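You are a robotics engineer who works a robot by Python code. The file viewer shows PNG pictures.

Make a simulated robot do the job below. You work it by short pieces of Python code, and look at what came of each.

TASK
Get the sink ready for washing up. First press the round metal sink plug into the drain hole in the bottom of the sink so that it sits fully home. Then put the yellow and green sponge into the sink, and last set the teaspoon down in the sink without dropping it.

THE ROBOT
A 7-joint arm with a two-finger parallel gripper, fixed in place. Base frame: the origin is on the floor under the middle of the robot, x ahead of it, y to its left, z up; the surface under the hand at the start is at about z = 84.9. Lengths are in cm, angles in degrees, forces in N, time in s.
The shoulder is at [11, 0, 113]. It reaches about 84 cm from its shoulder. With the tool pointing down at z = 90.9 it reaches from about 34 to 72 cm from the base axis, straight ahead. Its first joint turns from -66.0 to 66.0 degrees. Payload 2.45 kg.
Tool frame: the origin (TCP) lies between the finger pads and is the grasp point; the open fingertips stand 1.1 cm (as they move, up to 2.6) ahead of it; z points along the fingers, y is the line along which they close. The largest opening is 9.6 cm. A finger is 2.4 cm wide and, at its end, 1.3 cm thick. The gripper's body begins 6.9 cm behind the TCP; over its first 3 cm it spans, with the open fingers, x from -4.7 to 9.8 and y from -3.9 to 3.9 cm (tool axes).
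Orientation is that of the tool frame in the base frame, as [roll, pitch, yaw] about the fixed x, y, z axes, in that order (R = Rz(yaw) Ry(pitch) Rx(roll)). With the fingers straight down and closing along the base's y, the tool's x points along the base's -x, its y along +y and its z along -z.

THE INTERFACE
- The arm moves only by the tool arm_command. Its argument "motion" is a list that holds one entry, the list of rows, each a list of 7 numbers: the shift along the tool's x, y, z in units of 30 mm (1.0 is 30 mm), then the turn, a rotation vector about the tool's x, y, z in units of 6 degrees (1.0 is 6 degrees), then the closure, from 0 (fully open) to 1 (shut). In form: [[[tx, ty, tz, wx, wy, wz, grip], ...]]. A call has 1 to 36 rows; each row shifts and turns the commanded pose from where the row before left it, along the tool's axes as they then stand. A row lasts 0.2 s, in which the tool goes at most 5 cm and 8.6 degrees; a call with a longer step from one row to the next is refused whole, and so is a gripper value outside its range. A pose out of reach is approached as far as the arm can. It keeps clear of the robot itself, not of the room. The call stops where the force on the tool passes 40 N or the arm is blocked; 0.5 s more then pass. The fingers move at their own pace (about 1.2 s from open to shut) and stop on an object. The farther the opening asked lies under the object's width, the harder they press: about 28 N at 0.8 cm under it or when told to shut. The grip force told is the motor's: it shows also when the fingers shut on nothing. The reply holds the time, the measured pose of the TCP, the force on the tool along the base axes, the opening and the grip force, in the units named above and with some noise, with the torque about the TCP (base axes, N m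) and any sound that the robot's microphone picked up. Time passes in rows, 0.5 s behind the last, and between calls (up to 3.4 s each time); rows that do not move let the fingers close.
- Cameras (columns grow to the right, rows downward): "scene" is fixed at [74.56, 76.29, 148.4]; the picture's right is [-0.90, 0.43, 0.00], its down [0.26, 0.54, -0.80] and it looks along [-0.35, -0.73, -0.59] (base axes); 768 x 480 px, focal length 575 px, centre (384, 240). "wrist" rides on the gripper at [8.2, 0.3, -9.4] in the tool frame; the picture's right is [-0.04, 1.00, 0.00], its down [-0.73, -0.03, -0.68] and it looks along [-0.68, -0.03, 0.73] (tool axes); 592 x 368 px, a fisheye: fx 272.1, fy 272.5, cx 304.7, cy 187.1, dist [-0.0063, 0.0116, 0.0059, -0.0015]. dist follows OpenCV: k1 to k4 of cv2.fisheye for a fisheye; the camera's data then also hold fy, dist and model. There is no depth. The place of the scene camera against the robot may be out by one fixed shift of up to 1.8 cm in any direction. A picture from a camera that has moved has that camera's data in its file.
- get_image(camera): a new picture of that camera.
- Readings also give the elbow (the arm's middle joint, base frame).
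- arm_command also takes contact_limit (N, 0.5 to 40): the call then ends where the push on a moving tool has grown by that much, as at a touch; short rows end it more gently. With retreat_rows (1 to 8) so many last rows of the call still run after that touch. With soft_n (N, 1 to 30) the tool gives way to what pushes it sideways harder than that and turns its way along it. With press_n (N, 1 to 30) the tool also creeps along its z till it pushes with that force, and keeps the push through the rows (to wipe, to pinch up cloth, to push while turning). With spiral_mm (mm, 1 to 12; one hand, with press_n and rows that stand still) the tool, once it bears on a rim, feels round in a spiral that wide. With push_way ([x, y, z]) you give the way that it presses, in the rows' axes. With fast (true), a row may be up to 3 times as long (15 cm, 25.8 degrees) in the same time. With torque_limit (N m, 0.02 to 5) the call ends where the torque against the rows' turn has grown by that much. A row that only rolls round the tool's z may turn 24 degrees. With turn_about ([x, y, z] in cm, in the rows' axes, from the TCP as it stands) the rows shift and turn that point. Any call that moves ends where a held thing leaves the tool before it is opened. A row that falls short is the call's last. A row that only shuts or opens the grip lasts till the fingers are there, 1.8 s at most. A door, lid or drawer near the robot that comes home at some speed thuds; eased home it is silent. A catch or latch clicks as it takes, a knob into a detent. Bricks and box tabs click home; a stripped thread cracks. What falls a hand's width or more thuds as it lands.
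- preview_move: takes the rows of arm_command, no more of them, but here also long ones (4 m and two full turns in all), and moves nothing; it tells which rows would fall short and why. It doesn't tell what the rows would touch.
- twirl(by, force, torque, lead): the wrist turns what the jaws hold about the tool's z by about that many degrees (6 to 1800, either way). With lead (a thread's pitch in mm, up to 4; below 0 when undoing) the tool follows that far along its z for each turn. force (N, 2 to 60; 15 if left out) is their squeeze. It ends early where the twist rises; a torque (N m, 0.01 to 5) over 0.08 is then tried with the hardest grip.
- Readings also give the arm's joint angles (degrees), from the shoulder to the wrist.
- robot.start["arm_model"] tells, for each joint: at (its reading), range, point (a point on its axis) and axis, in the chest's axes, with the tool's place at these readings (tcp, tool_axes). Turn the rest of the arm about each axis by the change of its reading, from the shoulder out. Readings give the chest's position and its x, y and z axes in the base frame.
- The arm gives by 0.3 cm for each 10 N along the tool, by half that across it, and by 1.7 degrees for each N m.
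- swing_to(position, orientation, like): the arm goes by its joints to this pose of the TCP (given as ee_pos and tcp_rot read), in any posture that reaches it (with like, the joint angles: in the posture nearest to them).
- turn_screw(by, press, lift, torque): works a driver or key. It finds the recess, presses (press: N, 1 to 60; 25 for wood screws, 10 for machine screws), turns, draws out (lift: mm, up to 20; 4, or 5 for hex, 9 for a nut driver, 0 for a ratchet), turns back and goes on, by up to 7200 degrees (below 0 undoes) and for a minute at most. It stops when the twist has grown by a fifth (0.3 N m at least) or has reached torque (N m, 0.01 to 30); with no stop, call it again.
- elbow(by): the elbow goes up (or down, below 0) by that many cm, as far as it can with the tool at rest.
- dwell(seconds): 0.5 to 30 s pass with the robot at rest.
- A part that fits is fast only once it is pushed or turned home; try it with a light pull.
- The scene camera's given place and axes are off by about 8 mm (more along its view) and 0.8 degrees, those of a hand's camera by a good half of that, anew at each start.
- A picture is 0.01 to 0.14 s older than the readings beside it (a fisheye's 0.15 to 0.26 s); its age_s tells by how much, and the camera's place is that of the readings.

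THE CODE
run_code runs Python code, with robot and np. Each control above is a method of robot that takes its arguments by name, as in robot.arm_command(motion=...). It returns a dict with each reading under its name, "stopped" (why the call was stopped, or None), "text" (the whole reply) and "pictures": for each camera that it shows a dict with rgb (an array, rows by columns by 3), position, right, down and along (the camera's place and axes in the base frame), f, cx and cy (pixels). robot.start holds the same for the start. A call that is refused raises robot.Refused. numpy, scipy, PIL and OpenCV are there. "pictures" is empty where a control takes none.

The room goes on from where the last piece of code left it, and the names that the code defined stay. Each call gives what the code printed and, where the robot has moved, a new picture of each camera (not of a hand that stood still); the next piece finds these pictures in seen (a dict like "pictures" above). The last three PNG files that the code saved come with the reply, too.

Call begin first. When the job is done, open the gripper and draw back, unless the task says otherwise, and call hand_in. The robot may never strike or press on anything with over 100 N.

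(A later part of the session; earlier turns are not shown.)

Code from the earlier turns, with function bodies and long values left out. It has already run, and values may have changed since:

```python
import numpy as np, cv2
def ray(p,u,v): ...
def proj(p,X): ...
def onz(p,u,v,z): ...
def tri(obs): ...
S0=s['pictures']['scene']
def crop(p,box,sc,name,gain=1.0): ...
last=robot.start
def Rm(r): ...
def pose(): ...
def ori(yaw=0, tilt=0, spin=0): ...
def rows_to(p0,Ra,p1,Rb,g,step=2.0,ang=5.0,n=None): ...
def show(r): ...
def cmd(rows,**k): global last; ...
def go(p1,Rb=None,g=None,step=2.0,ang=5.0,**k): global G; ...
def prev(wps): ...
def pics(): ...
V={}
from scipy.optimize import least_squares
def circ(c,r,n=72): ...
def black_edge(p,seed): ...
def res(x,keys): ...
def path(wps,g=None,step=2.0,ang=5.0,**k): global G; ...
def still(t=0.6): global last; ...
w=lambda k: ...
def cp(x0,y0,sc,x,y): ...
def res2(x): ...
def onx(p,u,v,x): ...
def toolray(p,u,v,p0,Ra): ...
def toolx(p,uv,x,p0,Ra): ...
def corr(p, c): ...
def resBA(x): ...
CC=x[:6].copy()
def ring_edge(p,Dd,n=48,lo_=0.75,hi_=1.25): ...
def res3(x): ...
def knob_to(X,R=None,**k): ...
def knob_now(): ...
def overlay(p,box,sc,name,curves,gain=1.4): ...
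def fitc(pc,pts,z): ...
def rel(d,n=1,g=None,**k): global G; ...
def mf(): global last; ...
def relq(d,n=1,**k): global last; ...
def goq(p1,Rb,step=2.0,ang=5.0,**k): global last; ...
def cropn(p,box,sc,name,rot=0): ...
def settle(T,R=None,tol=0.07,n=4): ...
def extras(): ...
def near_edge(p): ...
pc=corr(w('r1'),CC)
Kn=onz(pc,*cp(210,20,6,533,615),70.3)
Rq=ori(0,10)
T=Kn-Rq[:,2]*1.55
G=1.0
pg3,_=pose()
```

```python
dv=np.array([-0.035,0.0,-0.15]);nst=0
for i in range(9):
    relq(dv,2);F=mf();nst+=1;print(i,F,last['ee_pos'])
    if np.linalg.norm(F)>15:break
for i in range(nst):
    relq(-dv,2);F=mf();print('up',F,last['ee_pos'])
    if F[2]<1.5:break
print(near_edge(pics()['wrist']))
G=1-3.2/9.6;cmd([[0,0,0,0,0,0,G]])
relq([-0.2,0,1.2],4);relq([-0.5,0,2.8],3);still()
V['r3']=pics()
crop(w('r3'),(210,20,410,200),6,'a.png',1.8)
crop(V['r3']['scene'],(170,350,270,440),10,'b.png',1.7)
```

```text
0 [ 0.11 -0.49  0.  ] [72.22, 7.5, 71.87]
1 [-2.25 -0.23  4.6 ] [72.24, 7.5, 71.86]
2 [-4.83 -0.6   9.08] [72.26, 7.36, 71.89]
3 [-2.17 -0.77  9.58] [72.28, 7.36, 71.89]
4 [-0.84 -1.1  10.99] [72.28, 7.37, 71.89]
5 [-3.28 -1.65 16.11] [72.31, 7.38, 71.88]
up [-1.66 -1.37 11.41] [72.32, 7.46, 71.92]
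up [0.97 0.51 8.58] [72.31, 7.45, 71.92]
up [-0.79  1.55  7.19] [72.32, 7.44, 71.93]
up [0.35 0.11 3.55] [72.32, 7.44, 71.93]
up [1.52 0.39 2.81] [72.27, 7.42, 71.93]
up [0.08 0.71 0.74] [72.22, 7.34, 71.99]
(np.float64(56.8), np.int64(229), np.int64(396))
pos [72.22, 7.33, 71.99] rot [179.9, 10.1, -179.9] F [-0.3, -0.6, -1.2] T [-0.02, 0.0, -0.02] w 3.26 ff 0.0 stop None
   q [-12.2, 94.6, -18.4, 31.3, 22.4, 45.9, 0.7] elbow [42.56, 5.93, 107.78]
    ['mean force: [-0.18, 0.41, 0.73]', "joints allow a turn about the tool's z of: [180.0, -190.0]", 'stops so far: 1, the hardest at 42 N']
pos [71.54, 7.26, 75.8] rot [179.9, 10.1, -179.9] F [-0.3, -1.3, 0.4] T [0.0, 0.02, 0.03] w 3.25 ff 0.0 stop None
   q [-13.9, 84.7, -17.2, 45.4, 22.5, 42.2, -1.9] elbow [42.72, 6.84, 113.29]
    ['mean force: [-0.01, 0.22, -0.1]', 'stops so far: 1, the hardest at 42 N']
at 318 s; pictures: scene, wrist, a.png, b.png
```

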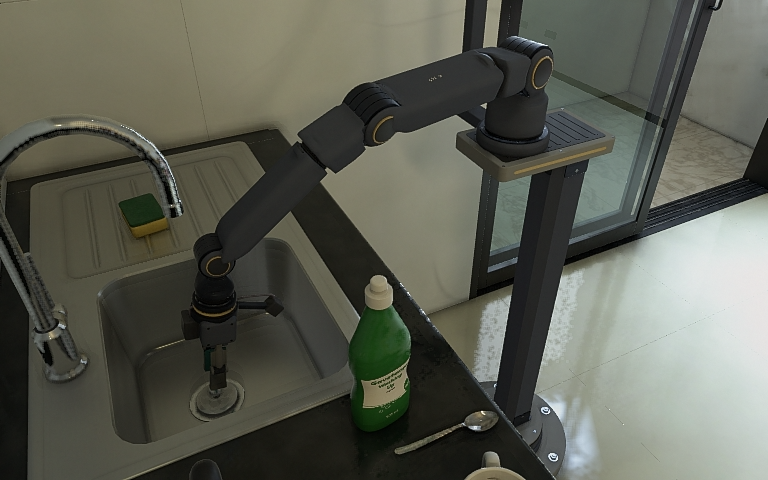

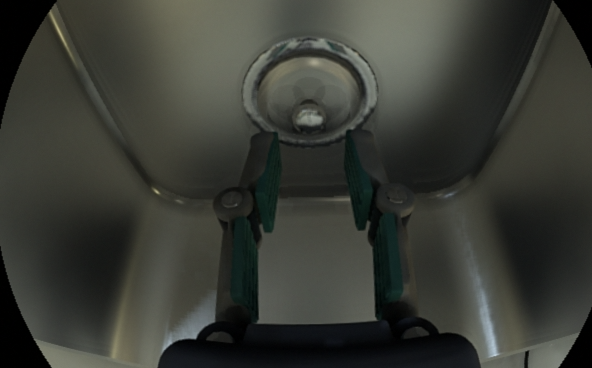

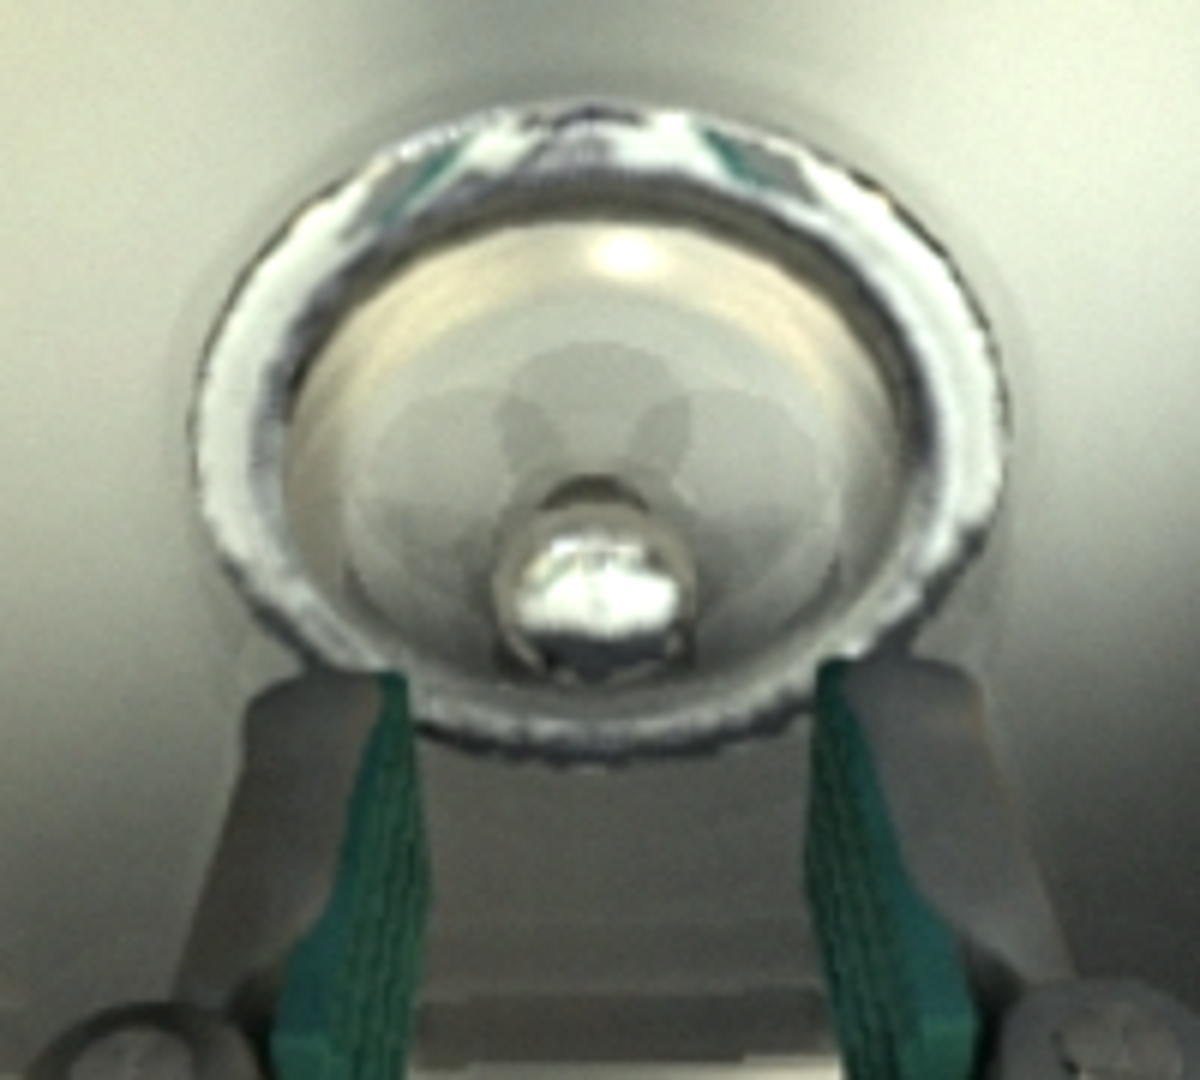

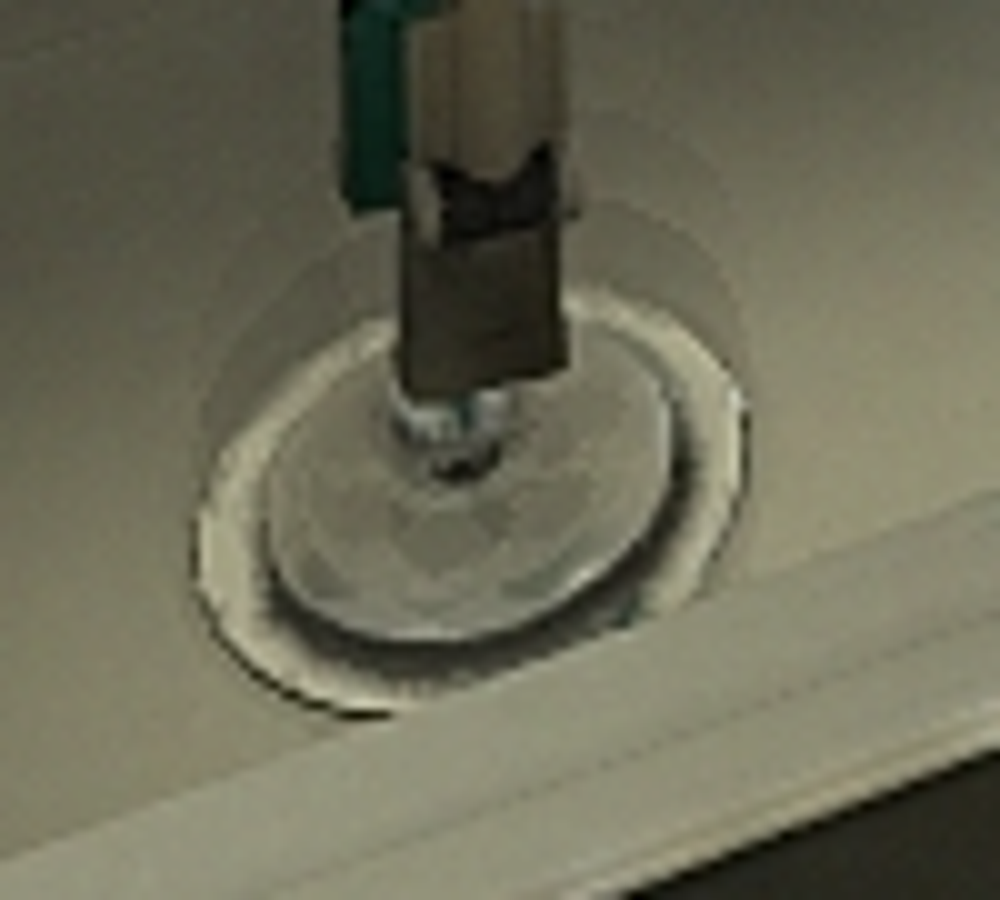

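```python
goq([70,2,79],ori(0,11));mf();V['r4']=pics()
crop(w('r4'),(290,20,490,200),6,'b.png',1.8)
path([([67,3,84],ori(0,12)),([62,2,90],ori(0,12)),([58,-4,97],ori(0,10))])
G=0.0
path([([62,-25,97],ori(0,12)),([68,-26,93.5],ori(0,22))])
still()
V['s1']=pics()
crop(w('s1'),(190,60,430,260),5,'a.png',1.4)
```

```text
pos [57.71, -3.78, 97.02] rot [-180.0, 10.1, 180.0] F [0.7, -0.3, -0.7] T [0.0, -0.01, -0.02] w 3.25 ff 0.1 stop None
   q [-7.0, 35.4, -16.0, 102.0, 17.9, 34.8, -19.3] elbow [32.03, 1.56, 137.74]
    ["joints allow a turn about the tool's z of: [230.0, -210.0]", 'stops so far: 1, the hardest at 42 N']
pos [67.83, -26.07, 93.67] rot [-179.8, 21.7, -179.8] F [0.2, 0.3, -0.7] T [0.0, -0.04, 0.0] w 9.6 ff 0.0 stop None
   q [24.2, 58.5, -7.7, 64.5, 25.6, 40.2, -44.5] elbow [37.47, -12.3, 127.47]
    ["joints allow a turn about the tool's z of: [230.0, -170.0]", 'stops so far: 1, the hardest at 42 N']
pos [67.83, -26.05, 93.69] rot [-179.9, 21.7, -179.8] F [0.6, 0.1, 0.0] T [0.0, -0.01, -0.03] w 9.6 ff 0.0 stop None
   q [24.2, 58.4, -7.7, 64.7, 25.6, 40.0, -44.5] elbow [37.47, -12.3, 127.47]
    ['mean force: [0.04, -0.08, 0.14]', 'stops so far: 1, the hardest at 42 N']
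at 327 s; pictures: scene, wrist, b.png, a.png
```

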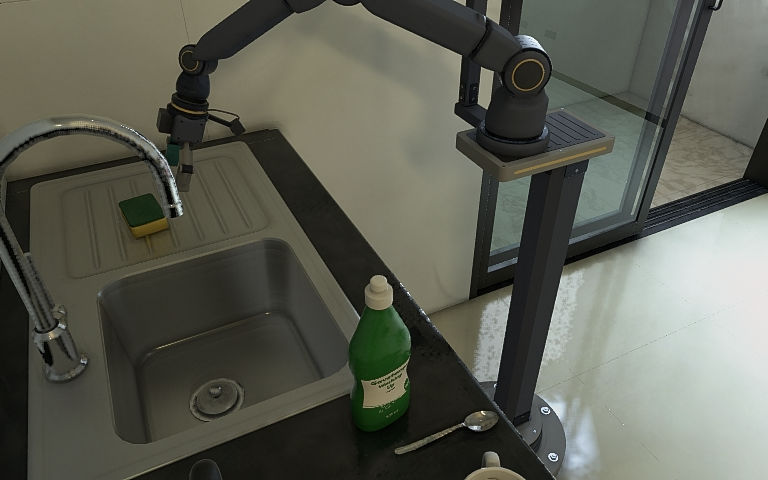

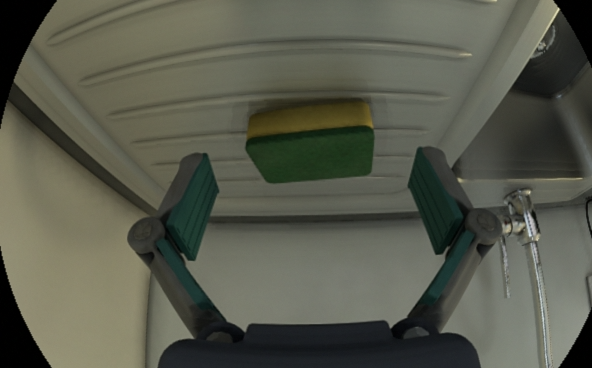

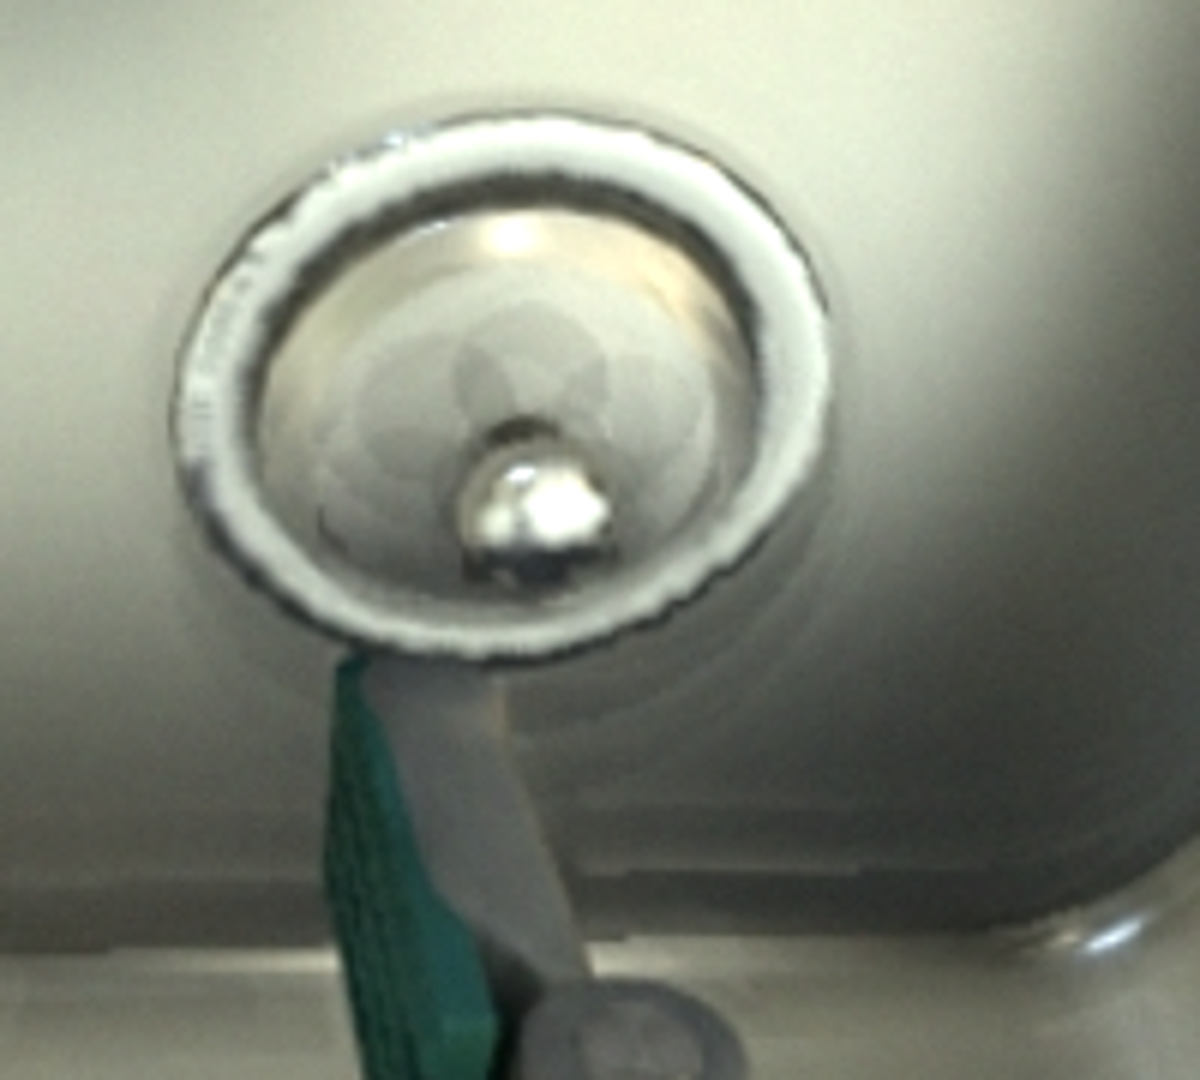

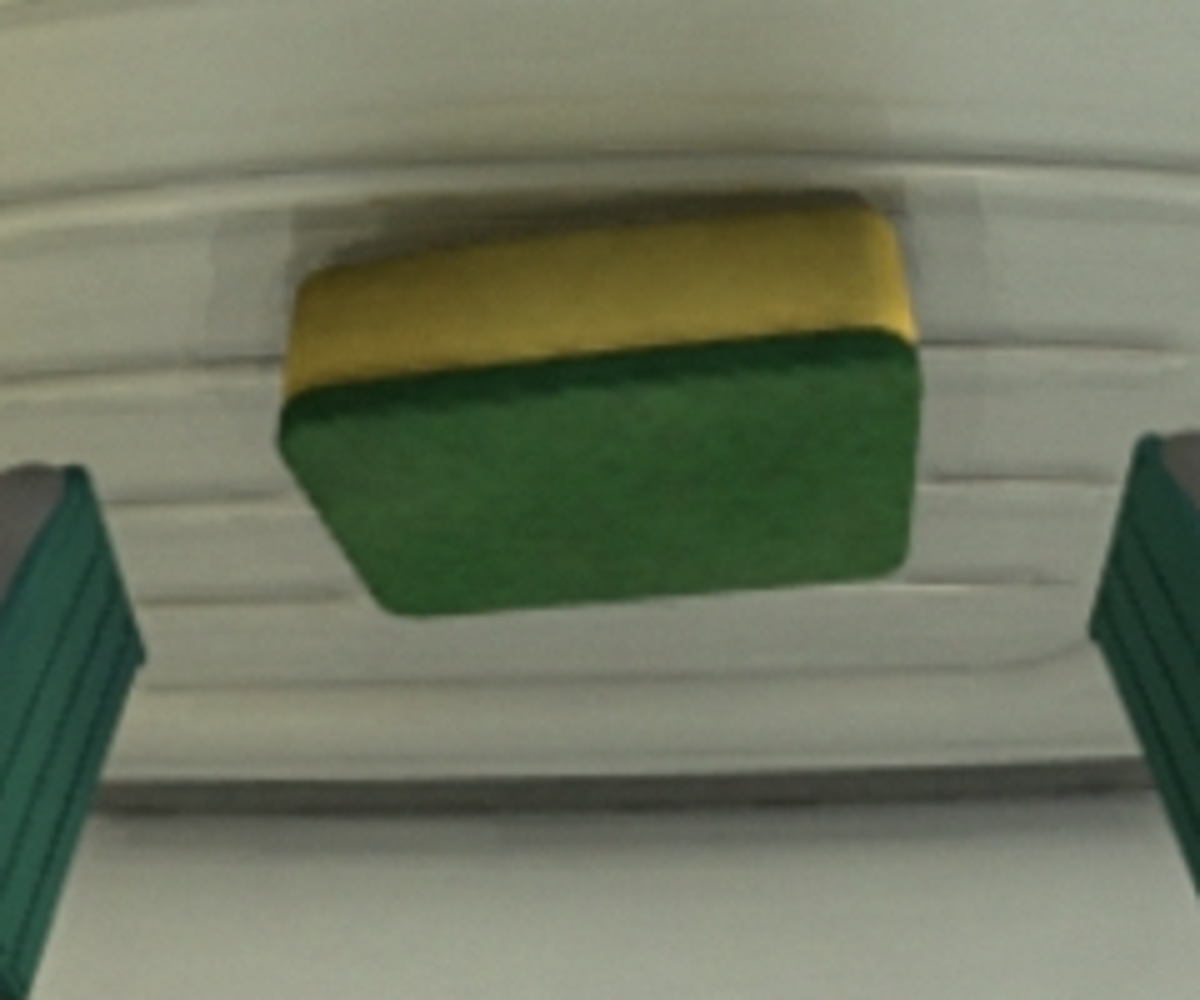

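```python
def spmask(p):
    hsv=cv2.cvtColor(p['rgb'],cv2.COLOR_RGB2HSV).astype(int)
    m=((hsv[...,1]>95)&(hsv[...,0]>15)&(hsv[...,0]<72)&(hsv[...,2]>25)).astype(np.uint8)
    return m
def box_pts(b,rc=0.5):
    cx,cy,yaw,lx,ly,z0,z1=b;pts=[]
    for sx in(-1,1):
        for sy in(-1,1):
            for a in np.linspace(0,np.pi/2,5):
                pts.append((sx*(lx/2-rc+rc*np.cos(a)),sy*(ly/2-rc+rc*np.sin(a))))
    pts=np.array(pts);c,s_=np.cos(np.radians(yaw)),np.sin(np.radians(yaw))
    xy=pts@np.array([[c,s_],[-s_,c]])+[cx,cy]
    return np.r_[np.c_[xy,np.full(len(xy),z0)],np.c_[xy,np.full(len(xy),z1)]]
dirs=np.c_[np.cos(np.linspace(0,2*np.pi,24,endpoint=False)),np.sin(np.linspace(0,2*np.pi,24,endpoint=False))]
b0=np.array([76,-25.5,5,6.5,9,84.9,87.9]);SP={}
for k in['p1','p2','p3','s1','d2']:
    pc=corr(w(k),CC);m=spmask(w(k));n,lab=cv2.connectedComponents(cv2.morphologyEx(m,cv2.MORPH_OPEN,np.ones((2,2),np.uint8)))
    u,v=proj(pc,[76,-25.5,86.5])[0].astype(int);ys,xs=np.nonzero(lab==lab[v,u]);SP[k]=(np.c_[xs,ys]@dirs.T).max(0)+0.3;print(k,lab[v,u],len(xs))
def resb(b): return np.concatenate([(proj(corr(w(k),CC),box_pts(b))@dirs.T).max(0)-SP[k] for k in SP])
f=least_squares(resb,b0,loss='soft_l1');B=f.x;print(B,f.fun.std())
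overlay(corr(w('s1'),CC),(190,60,430,260),5,'a.png',[(box_pts(B),(255,0,0))])
for yaw,t in[(B[2],25),(B[2],30),(B[2],35),(B[2],40)]:
    R_=ori(yaw,t);print(yaw,t);prev([(np.array([B[0],B[1],86.6])-R_[:,2]*0.3,R_)])
```

```text
p1 1 3398
p2 1 3460
p3 2 2808
s1 1 9105
d2 2 2631
[ 75.82 -26.01   7.32   6.26   9.29  84.99  88.01] 2.424577603493936
7.3225290047816625 25
2 every row is in reach
7.3225290047816625 30
2 every row is in reach
7.3225290047816625 35
2 every row is in reach
7.3225290047816625 40
2 every row is in reach
at 327 s; pictures: scene, wrist, a.png
```

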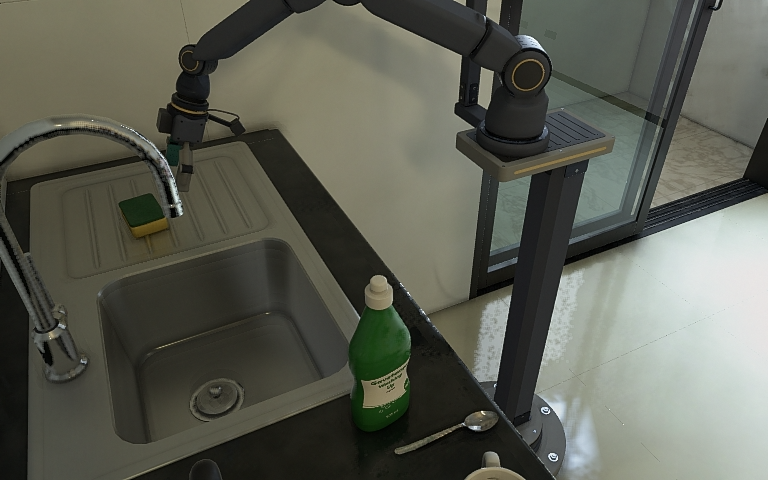

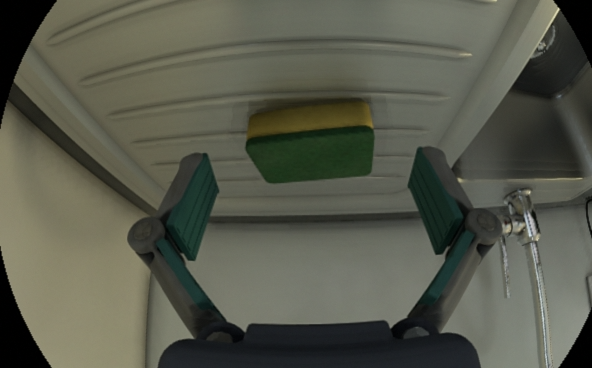

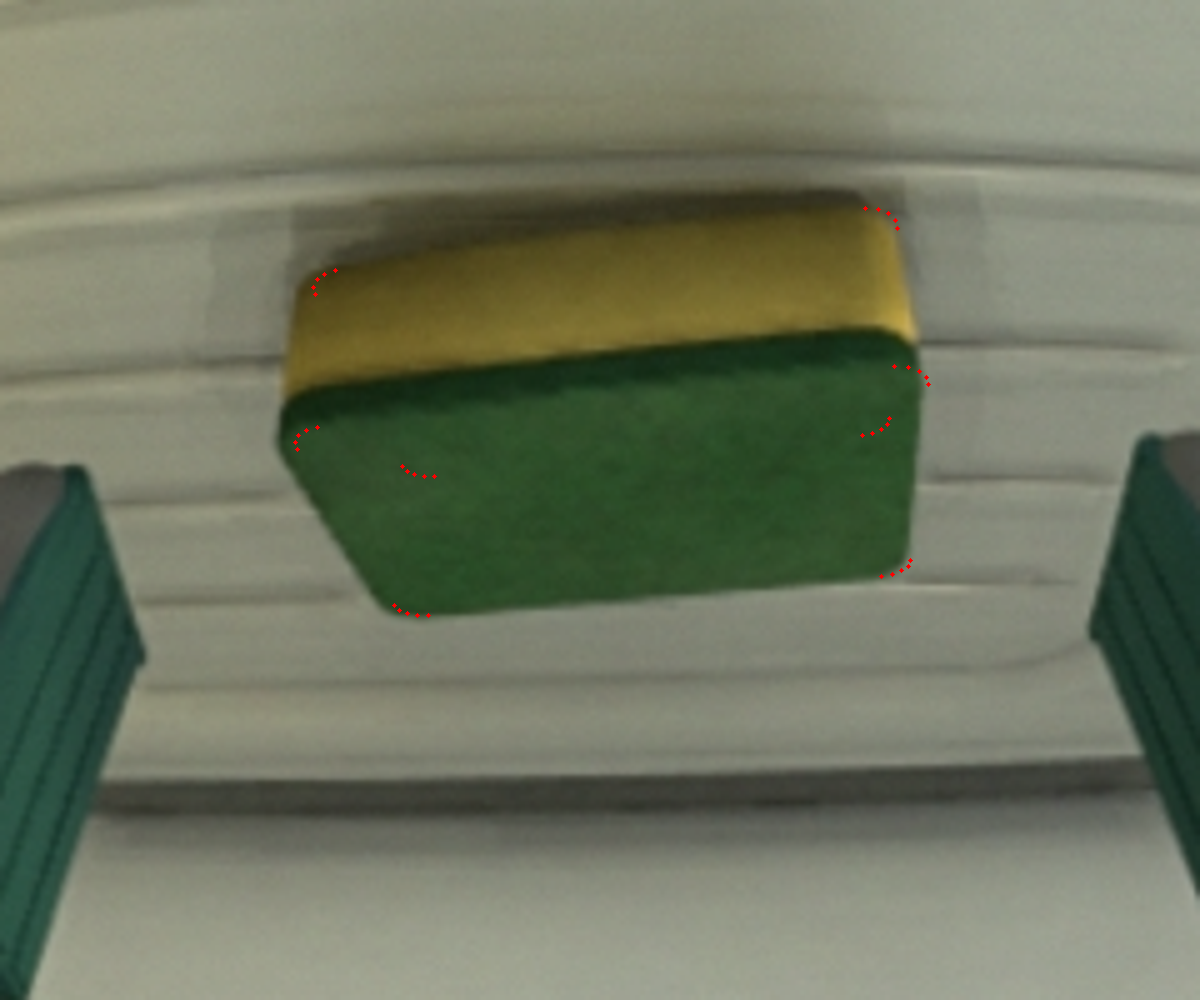

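```python
SC=np.array([75.8,-26.12,86.5])
for a,t in[(-63,35),(-66,35),(-68,36),(-70,37)]:
    R_=ori(a,t);h=np.array([np.cos(np.radians(a)),np.sin(np.radians(a)),0]);T=SC-0.6*h;T[2]=87.95
    print(a,t,T,np.linalg.norm(T-21.66*R_[:,2]-[11,0,113.2]).round(1))
    prev([([68,-22,94],ori(-40,28)),(T-R_[:,2]*6,R_),(T,R_),(T+[-1,1,4],R_)])
for X in([77,-1.5,70.95],[75,-1.5,70.95]):
    prev([([66,-3,96],ori(0,35)),([73,-1.5,85],ori(0,35)),(X,ori(0,35))])
```

```text
-63 35 [ 75.53 -25.59  87.95] 61.1
7 every row is in reach
-66 35 [ 75.56 -25.57  87.95] 61.6
7 every row is in reach
-68 36 [ 75.58 -25.56  87.95] 61.9
8 every row is in reach
-70 37 [ 75.59 -25.56  87.95] 62.1
9 every row is in reach
10 every row is in reach
10 every row is in reach
at 327 s; pictures: scene, wrist
```

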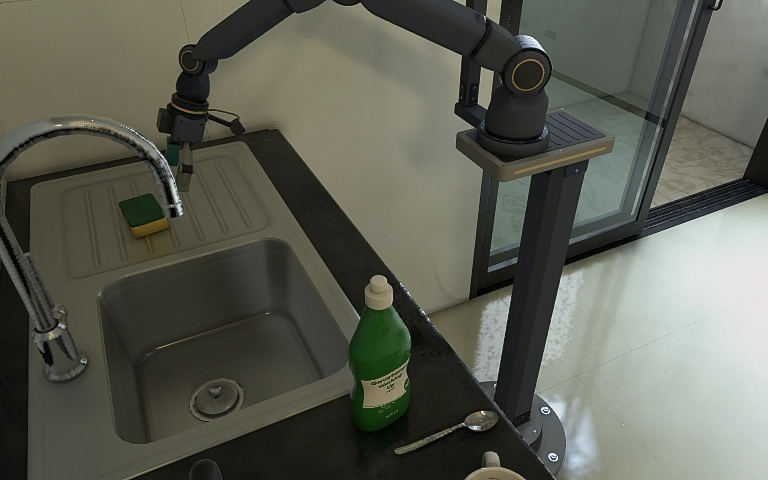

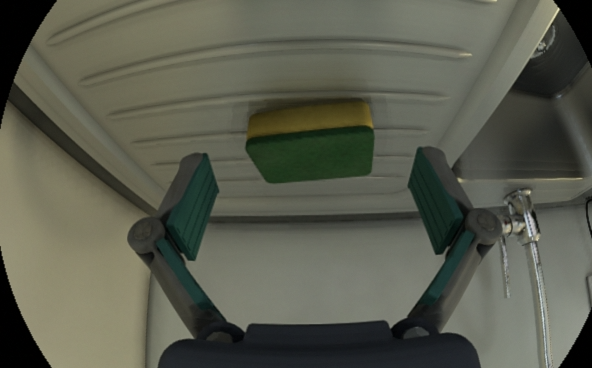

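```python
Rs_=ori(-66,36);h=np.array([np.cos(np.radians(-66)),np.sin(np.radians(-66)),0]);Ts=SC-0.6*h;Ts[2]=87.95
path([([69,-23,94.5],ori(-40,29)),(Ts+[0,0,4.5],Rs_)],ang=4)
still()
V['s2']=pics()
overlay(corr(w('s2'),CC),(170,20,460,260),4,'a.png',[(box_pts(B),(255,0,0))])
crop(V['s2']['scene'],(60,110,220,260),6,'b.png',1.6)
```

```text
pos [75.52, -25.89, 92.41] rot [179.6, 36.2, 113.4] F [-0.4, -1.0, 0.1] T [-0.02, -0.01, -0.03] w 9.6 ff 0.1 stop None
   q [1.2, 84.2, -55.0, 31.3, 28.3, 51.8, 52.0] elbow [43.32, -3.24, 114.83]
    ["joints allow a turn about the tool's z of: [120.0, -240.0]", 'stops so far: 1, the hardest at 42 N']
pos [75.54, -25.88, 92.44] rot [179.6, 36.2, 113.5] F [0.0, 0.0, 0.6] T [0.01, -0.01, -0.05] w 9.6 ff 0.1 stop None
   q [1.1, 84.1, -54.9, 31.6, 28.3, 51.5, 51.8] elbow [43.32, -3.24, 114.83]
    ['mean force: [-0.12, -0.3, -0.18]', 'stops so far: 1, the hardest at 42 N']
at 332 s; pictures: scene, wrist, a.png, b.png
```

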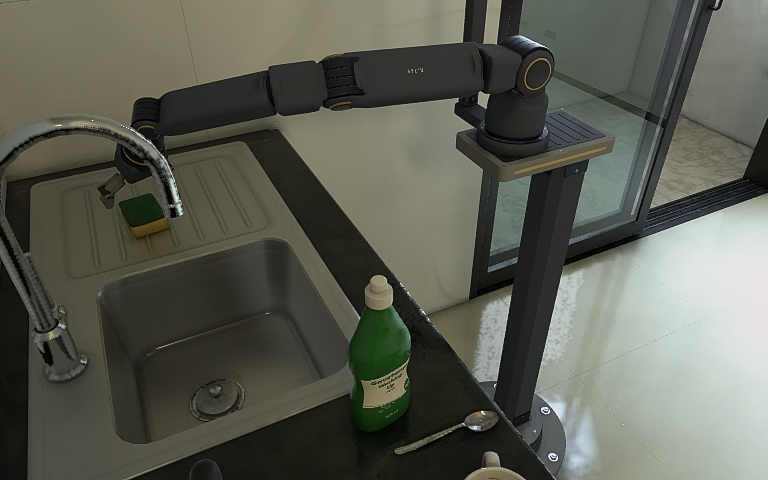

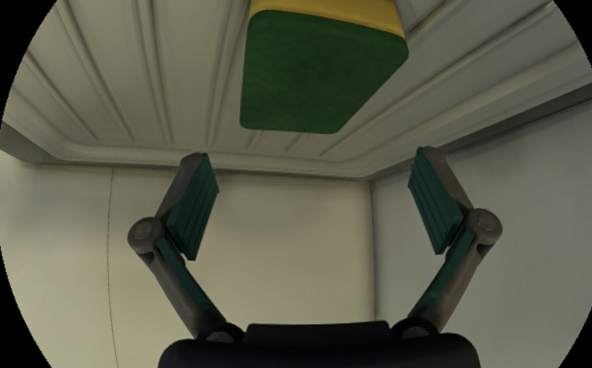

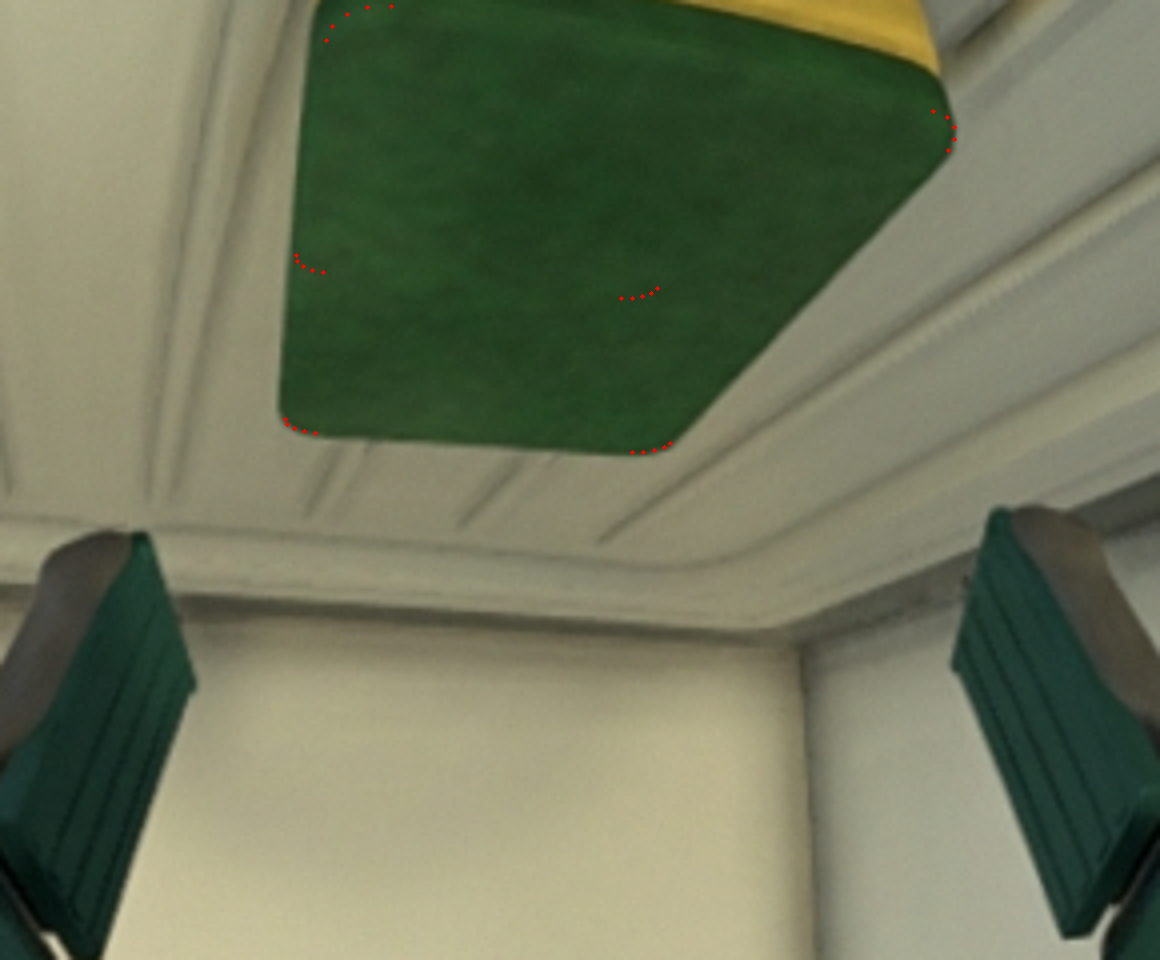

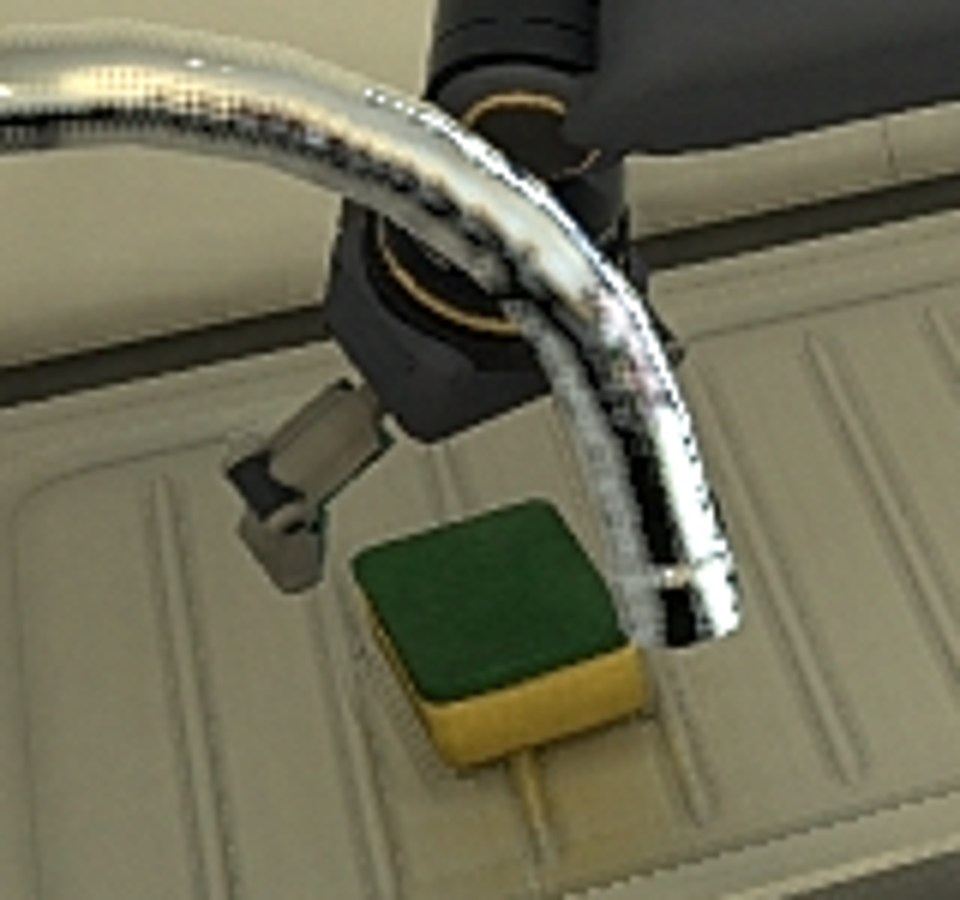

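```python
go(Ts+[0,0,0.1],Rs_,step=0.5,contact_limit=3)
mf();V['s3']=pics()
if not last['stopped'] and last['ee_pos'][2]<88.4:
    rows=[[0,0,0,0,0,0,1-wd/9.6] for wd in np.linspace(9.2,6.6,8)]
    cmd(rows)
    G=1-5.7/9.6;cmd([[0,0,0,0,0,0,G]])
still()
V['s4']=pics()
crop(w('s4'),(140,0,490,280),4,'a.png',1.4)
```

```text
pos [75.84, -25.53, 87.94] rot [180.0, 35.8, 113.7] F [0.3, 0.4, -0.4] T [0.0, 0.04, -0.01] w 9.6 ff 0.0 stop None
   q [3.3, 90.1, -54.9, 25.1, 27.6, 51.7, 55.9] elbow [43.32, -4.06, 111.29]
    ["joints allow a turn about the tool's z of: [120.0, -240.0]", 'stops so far: 1, the hardest at 42 N']
pos [75.82, -25.51, 88.0] rot [179.9, 35.9, 113.7] F [-0.3, 0.3, 1.1] T [-0.02, 0.04, 0.02] w 6.61 ff 2.2 stop None
   q [3.2, 90.0, -54.9, 25.2, 27.6, 51.7, 55.8] elbow [43.32, -4.06, 111.29]
    ['mean force: [0.02, 0.09, 0.22]', "joints allow a turn about the tool's z of: [120.0, -240.0]", 'stops so far: 1, the hardest at 42 N']
pos [75.81, -25.58, 88.09] rot [179.9, 35.9, 113.7] F [0.0, 0.5, 1.7] T [0.01, -0.02, -0.01] w 5.75 ff 3.8 stop None
   q [3.1, 89.9, -54.9, 25.3, 27.6, 51.6, 55.8] elbow [43.06, -3.87, 111.59]
    ['mean force: [-0.35, 0.58, 1.32]', "joints allow a turn about the tool's z of: [120.0, -240.0]", 'stops so far: 1, the hardest at 42 N']
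pos [75.81, -25.57, 88.06] rot [179.9, 35.9, 113.7] F [-0.1, 0.4, 3.4] T [-0.01, -0.01, -0.03] w 5.75 ff 4.0 stop None
   q [3.2, 89.9, -54.9, 25.2, 27.6, 51.7, 55.9] elbow [43.3, -4.21, 111.34]
    ['mean force: [-0.09, 0.11, 1.89]', 'stops so far: 1, the hardest at 42 N']
at 339 s; pictures: scene, wrist, a.png
```

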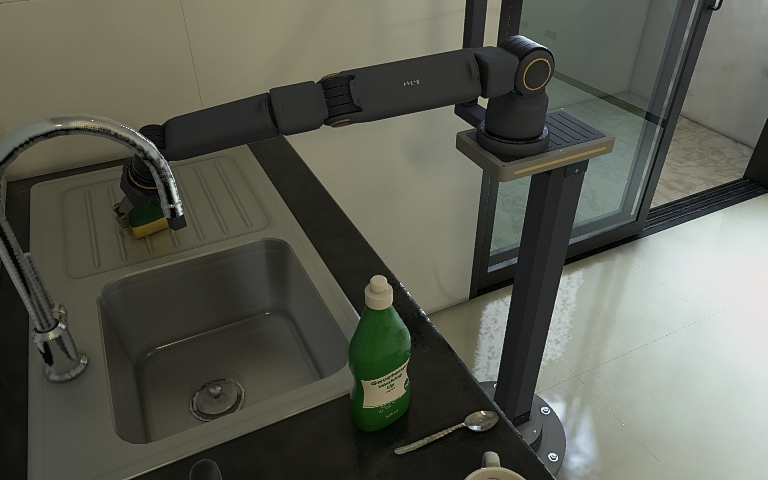

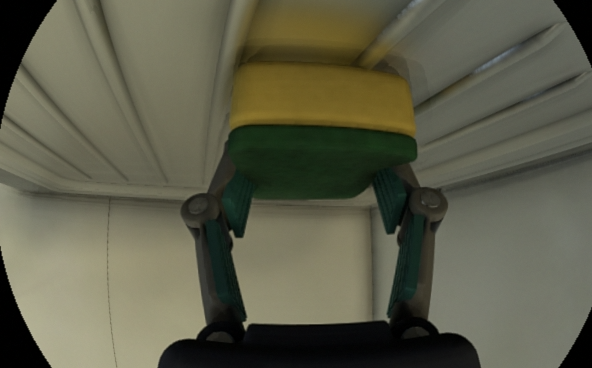

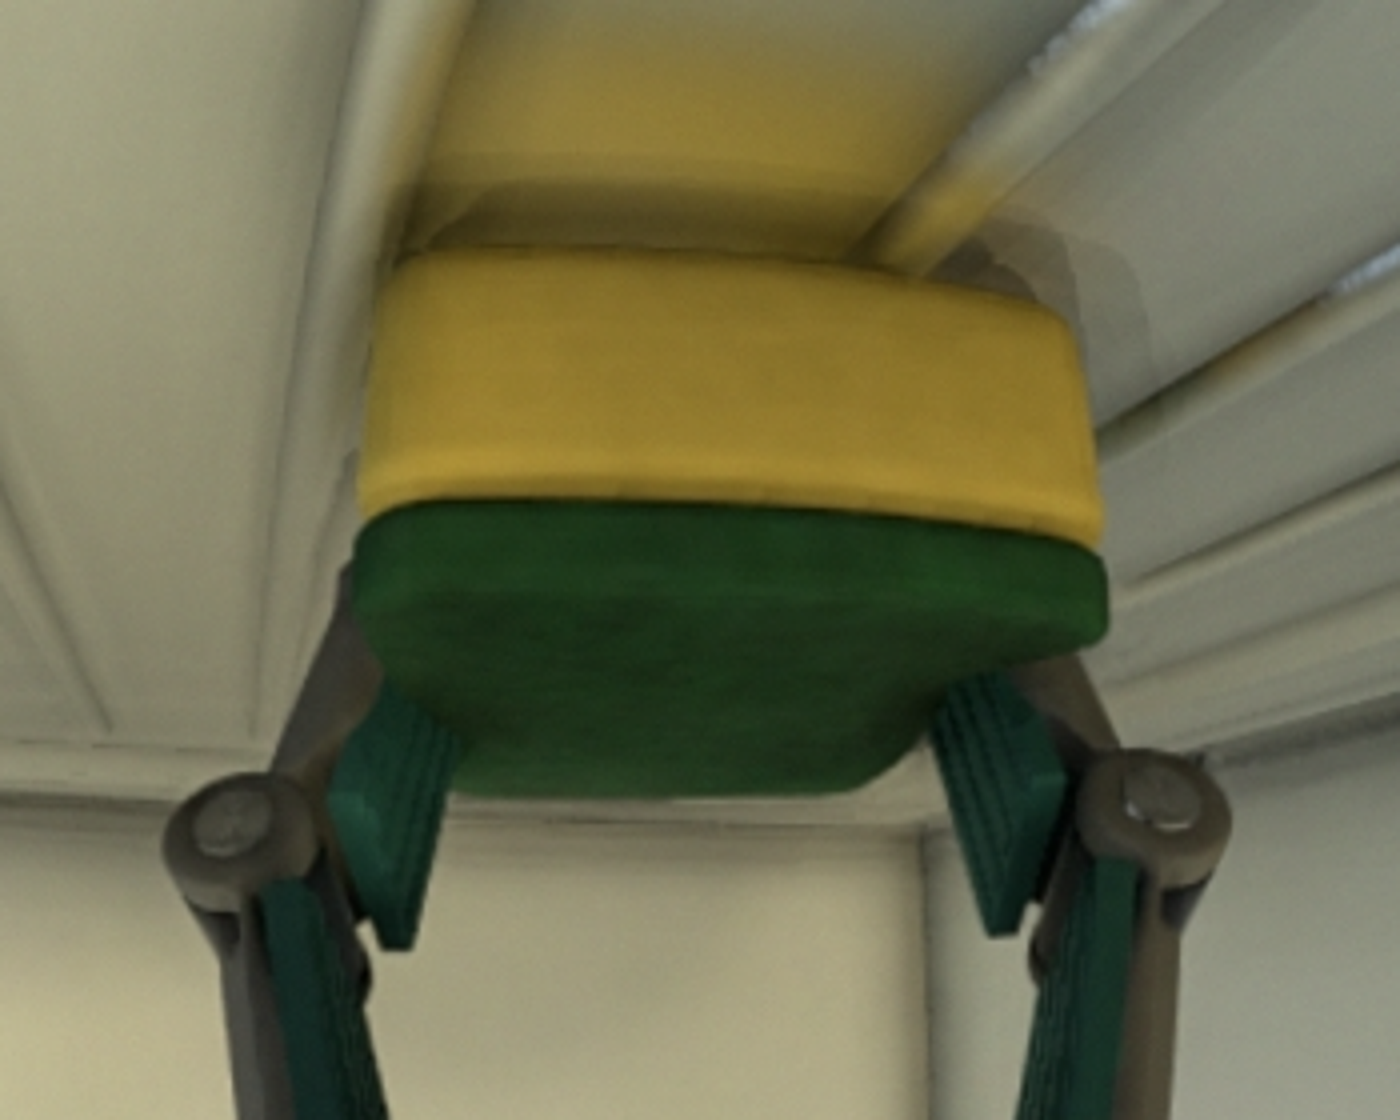

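```python
relq([0,0,0.2],1)
G=1-5.0/9.6;cmd([[0,0,0,0,0,0,G]])
psg,Rsg=pose()
rel([0,0,2.0],5);rel([-1.5,1.0,4.0],5)
still()
V['s5']=pics()
crop(V['s5']['scene'],(60,110,220,260),6,'b.png',1.6)
```

```text
pos [75.74, -25.54, 88.3] rot [179.9, 35.9, 113.7] F [-0.8, 1.4, 2.9] T [-0.02, 0.0, -0.02] w 4.97 ff 5.8 stop None
   q [3.0, 89.6, -54.9, 25.6, 27.6, 51.7, 55.7] elbow [43.29, -4.02, 111.48]
    ['mean force: [-0.13, 0.12, 1.47]', "joints allow a turn about the tool's z of: [120.0, -240.0]", 'stops so far: 1, the hardest at 42 N']
pos [75.71, -25.57, 90.24] rot [179.9, 35.9, 113.7] F [-0.4, 0.1, -0.1] T [0.01, 0.02, 0.05] w 4.91 ff 4.3 stop None
   q [2.0, 87.0, -54.4, 28.5, 27.5, 51.8, 54.0] elbow [42.98, -3.01, 113.05]
    ["joints allow a turn about the tool's z of: [120.0, -240.0]", 'stops so far: 1, the hardest at 42 N']
pos [74.23, -24.47, 94.13] rot [179.9, 35.9, 113.7] F [0.2, -0.5, 0.1] T [0.01, -0.01, -0.03] w 4.91 ff 4.7 stop None
   q [-5.1, 79.1, -56.2, 44.3, 31.0, 48.1, 47.5] elbow [42.92, 0.46, 117.44]
    ["joints allow a turn about the tool's z of: [130.0, -240.0]", 'stops so far: 1, the hardest at 42 N']
pos [74.25, -24.47, 94.11] rot [180.0, 35.9, 113.7] F [0.0, 1.3, -0.1] T [-0.03, 0.04, 0.01] w 4.91 ff 5.3 stop None
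   q [-5.0, 79.2, -56.3, 44.0, 31.0, 48.3, 47.6] elbow [43.08, 0.64, 117.49]
    ['mean force: [0.21, -0.1, -0.08]', 'stops so far: 1, the hardest at 42 N']
at 343 s; pictures: scene, wrist, b.png
```

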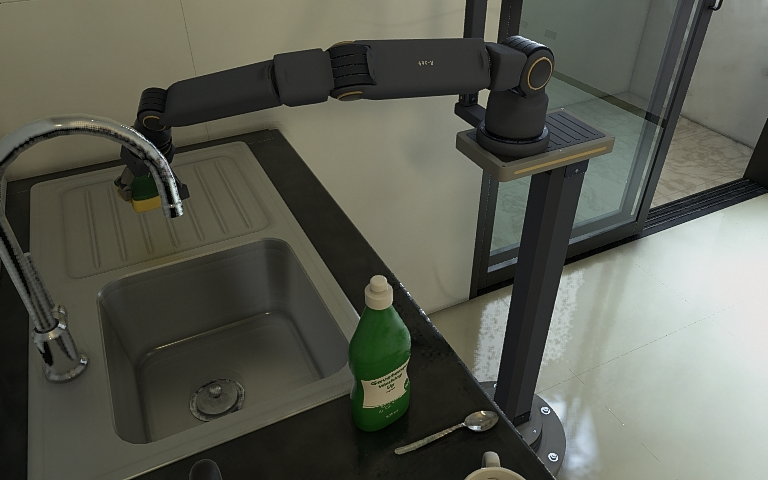

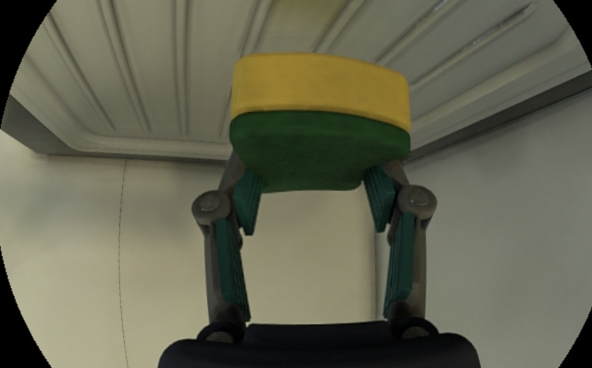

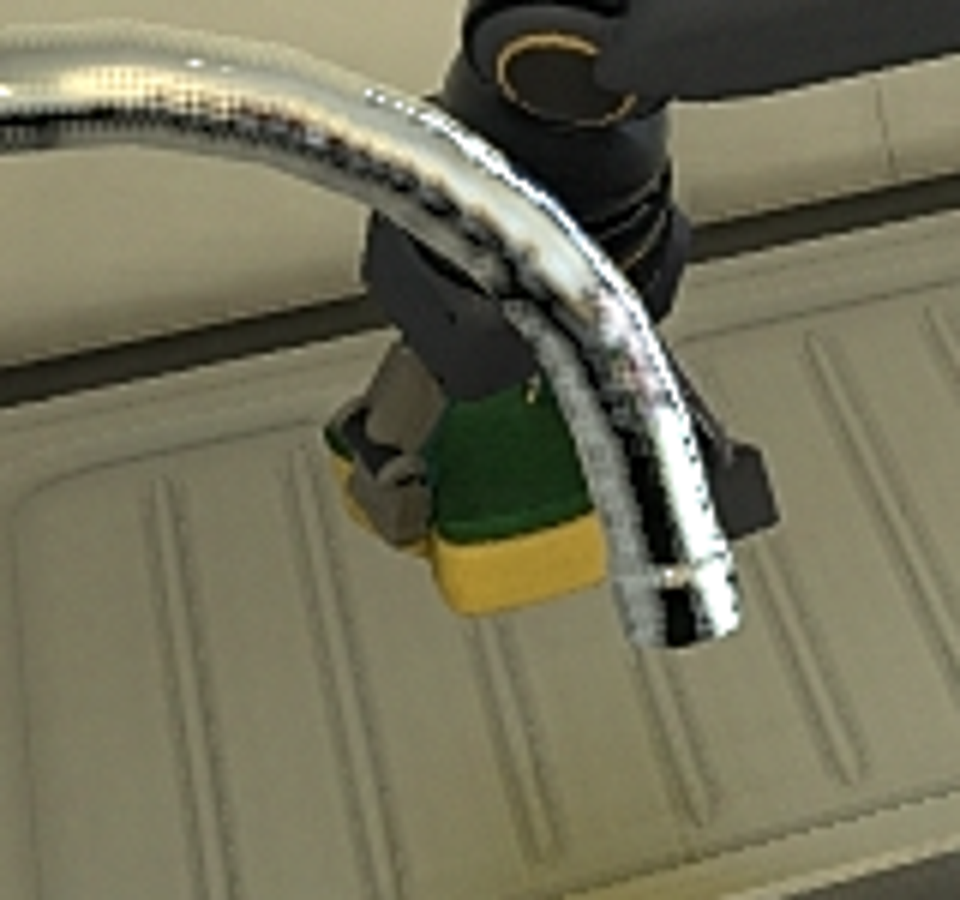

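```python
for k,pts in{'d5':[(147,203),(473,193),(305,205),(35,45),(570,35),(90,140),(520,130)],'d2':[(210,157),(412,153),(153,10),(466,10),(310,158)],'d1':[(209,68),(429,62),(237,185)]}.items():
    print(k,[onz(corr(w(k),CC),u,v,68.8).round(1).tolist() for u,v in pts])
print('scene',[onz(S0,u,v,68.8).round(1).tolist() for u,v in[(152,350),(270,313),(292,322),(322,375)]])
pc=corr(w('d1'),CC);print('rim',[onz(pc,u,v,85).round(1).tolist() for u,v in[(320,51),(240,55),(141,118),(160,170),(501,100),(480,175),(300,272)]])
Rsp=ori(0,33)
prev([([68,-20,95],ori(-40,35)),([67,-8,95],Rsp),([70,-2.5,92],Rsp),([75,-2,82],Rsp),([76,-1.8,70.8],Rsp)])
path([([68,-20,95],ori(-40,35)),([67,-8,95],Rsp),([70,-2.5,92],Rsp)],ang=4)
still()
```

```text
d5 [[80.9, -7.6, 68.8], [80.9, 22.2, 68.8], [81.7, 7.0, 68.8], [64.3, -7.6, 68.8], [65.3, 22.6, 68.8], [72.3, -8.3, 68.8], [73.0, 22.7, 68.8]]
d2 [[81.9, -8.1, 68.8], [82.7, 22.4, 68.8], [59.0, -8.1, 68.8], [60.3, 23.7, 68.8], [83.3, 6.9, 68.8]]
d1 [[58.5, -8.2, 68.8], [58.4, 23.6, 68.8], [81.2, -8.1, 68.8]]
scene [[81.5, -8.6, 68.8], [58.9, -8.7, 68.8], [55.8, -4.4, 68.8], [55.2, 10.6, 68.8]]
rim [[53.3, 7.0, 85.0], [53.2, 0.8, 85.0], [57.7, -10.2, 85.0], [64.2, -10.5, 85.0], [56.7, 24.7, 85.0], [66.3, 25.7, 85.0], [85.0, 3.8, 85.0]]
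11 every row is in reach
pos [69.96, -2.47, 92.14] rot [179.8, 32.9, 179.9] F [0.1, -0.4, 0.2] T [0.03, 0.02, 0.0] w 4.91 ff 5.3 stop None
   q [2.8, 49.7, -0.4, 91.4, 18.6, 6.3, -20.8] elbow [37.12, -1.15, 131.48]
    ["joints allow a turn about the tool's z of: [240.0, -230.0]", 'stops so far: 1, the hardest at 42 N']
pos [69.94, -2.51, 92.17] rot [179.8, 33.0, 179.9] F [0.1, 0.1, 0.9] T [0.01, -0.01, 0.0] w 4.91 ff 4.9 stop None
   q [2.9, 49.7, -0.2, 91.5, 18.5, 6.2, -20.9] elbow [37.22, -1.35, 131.74]
    ['mean force: [0.16, 0.11, 0.46]', 'stops so far: 1, the hardest at 42 N']
at 348 s; pictures: scene, wrist
```

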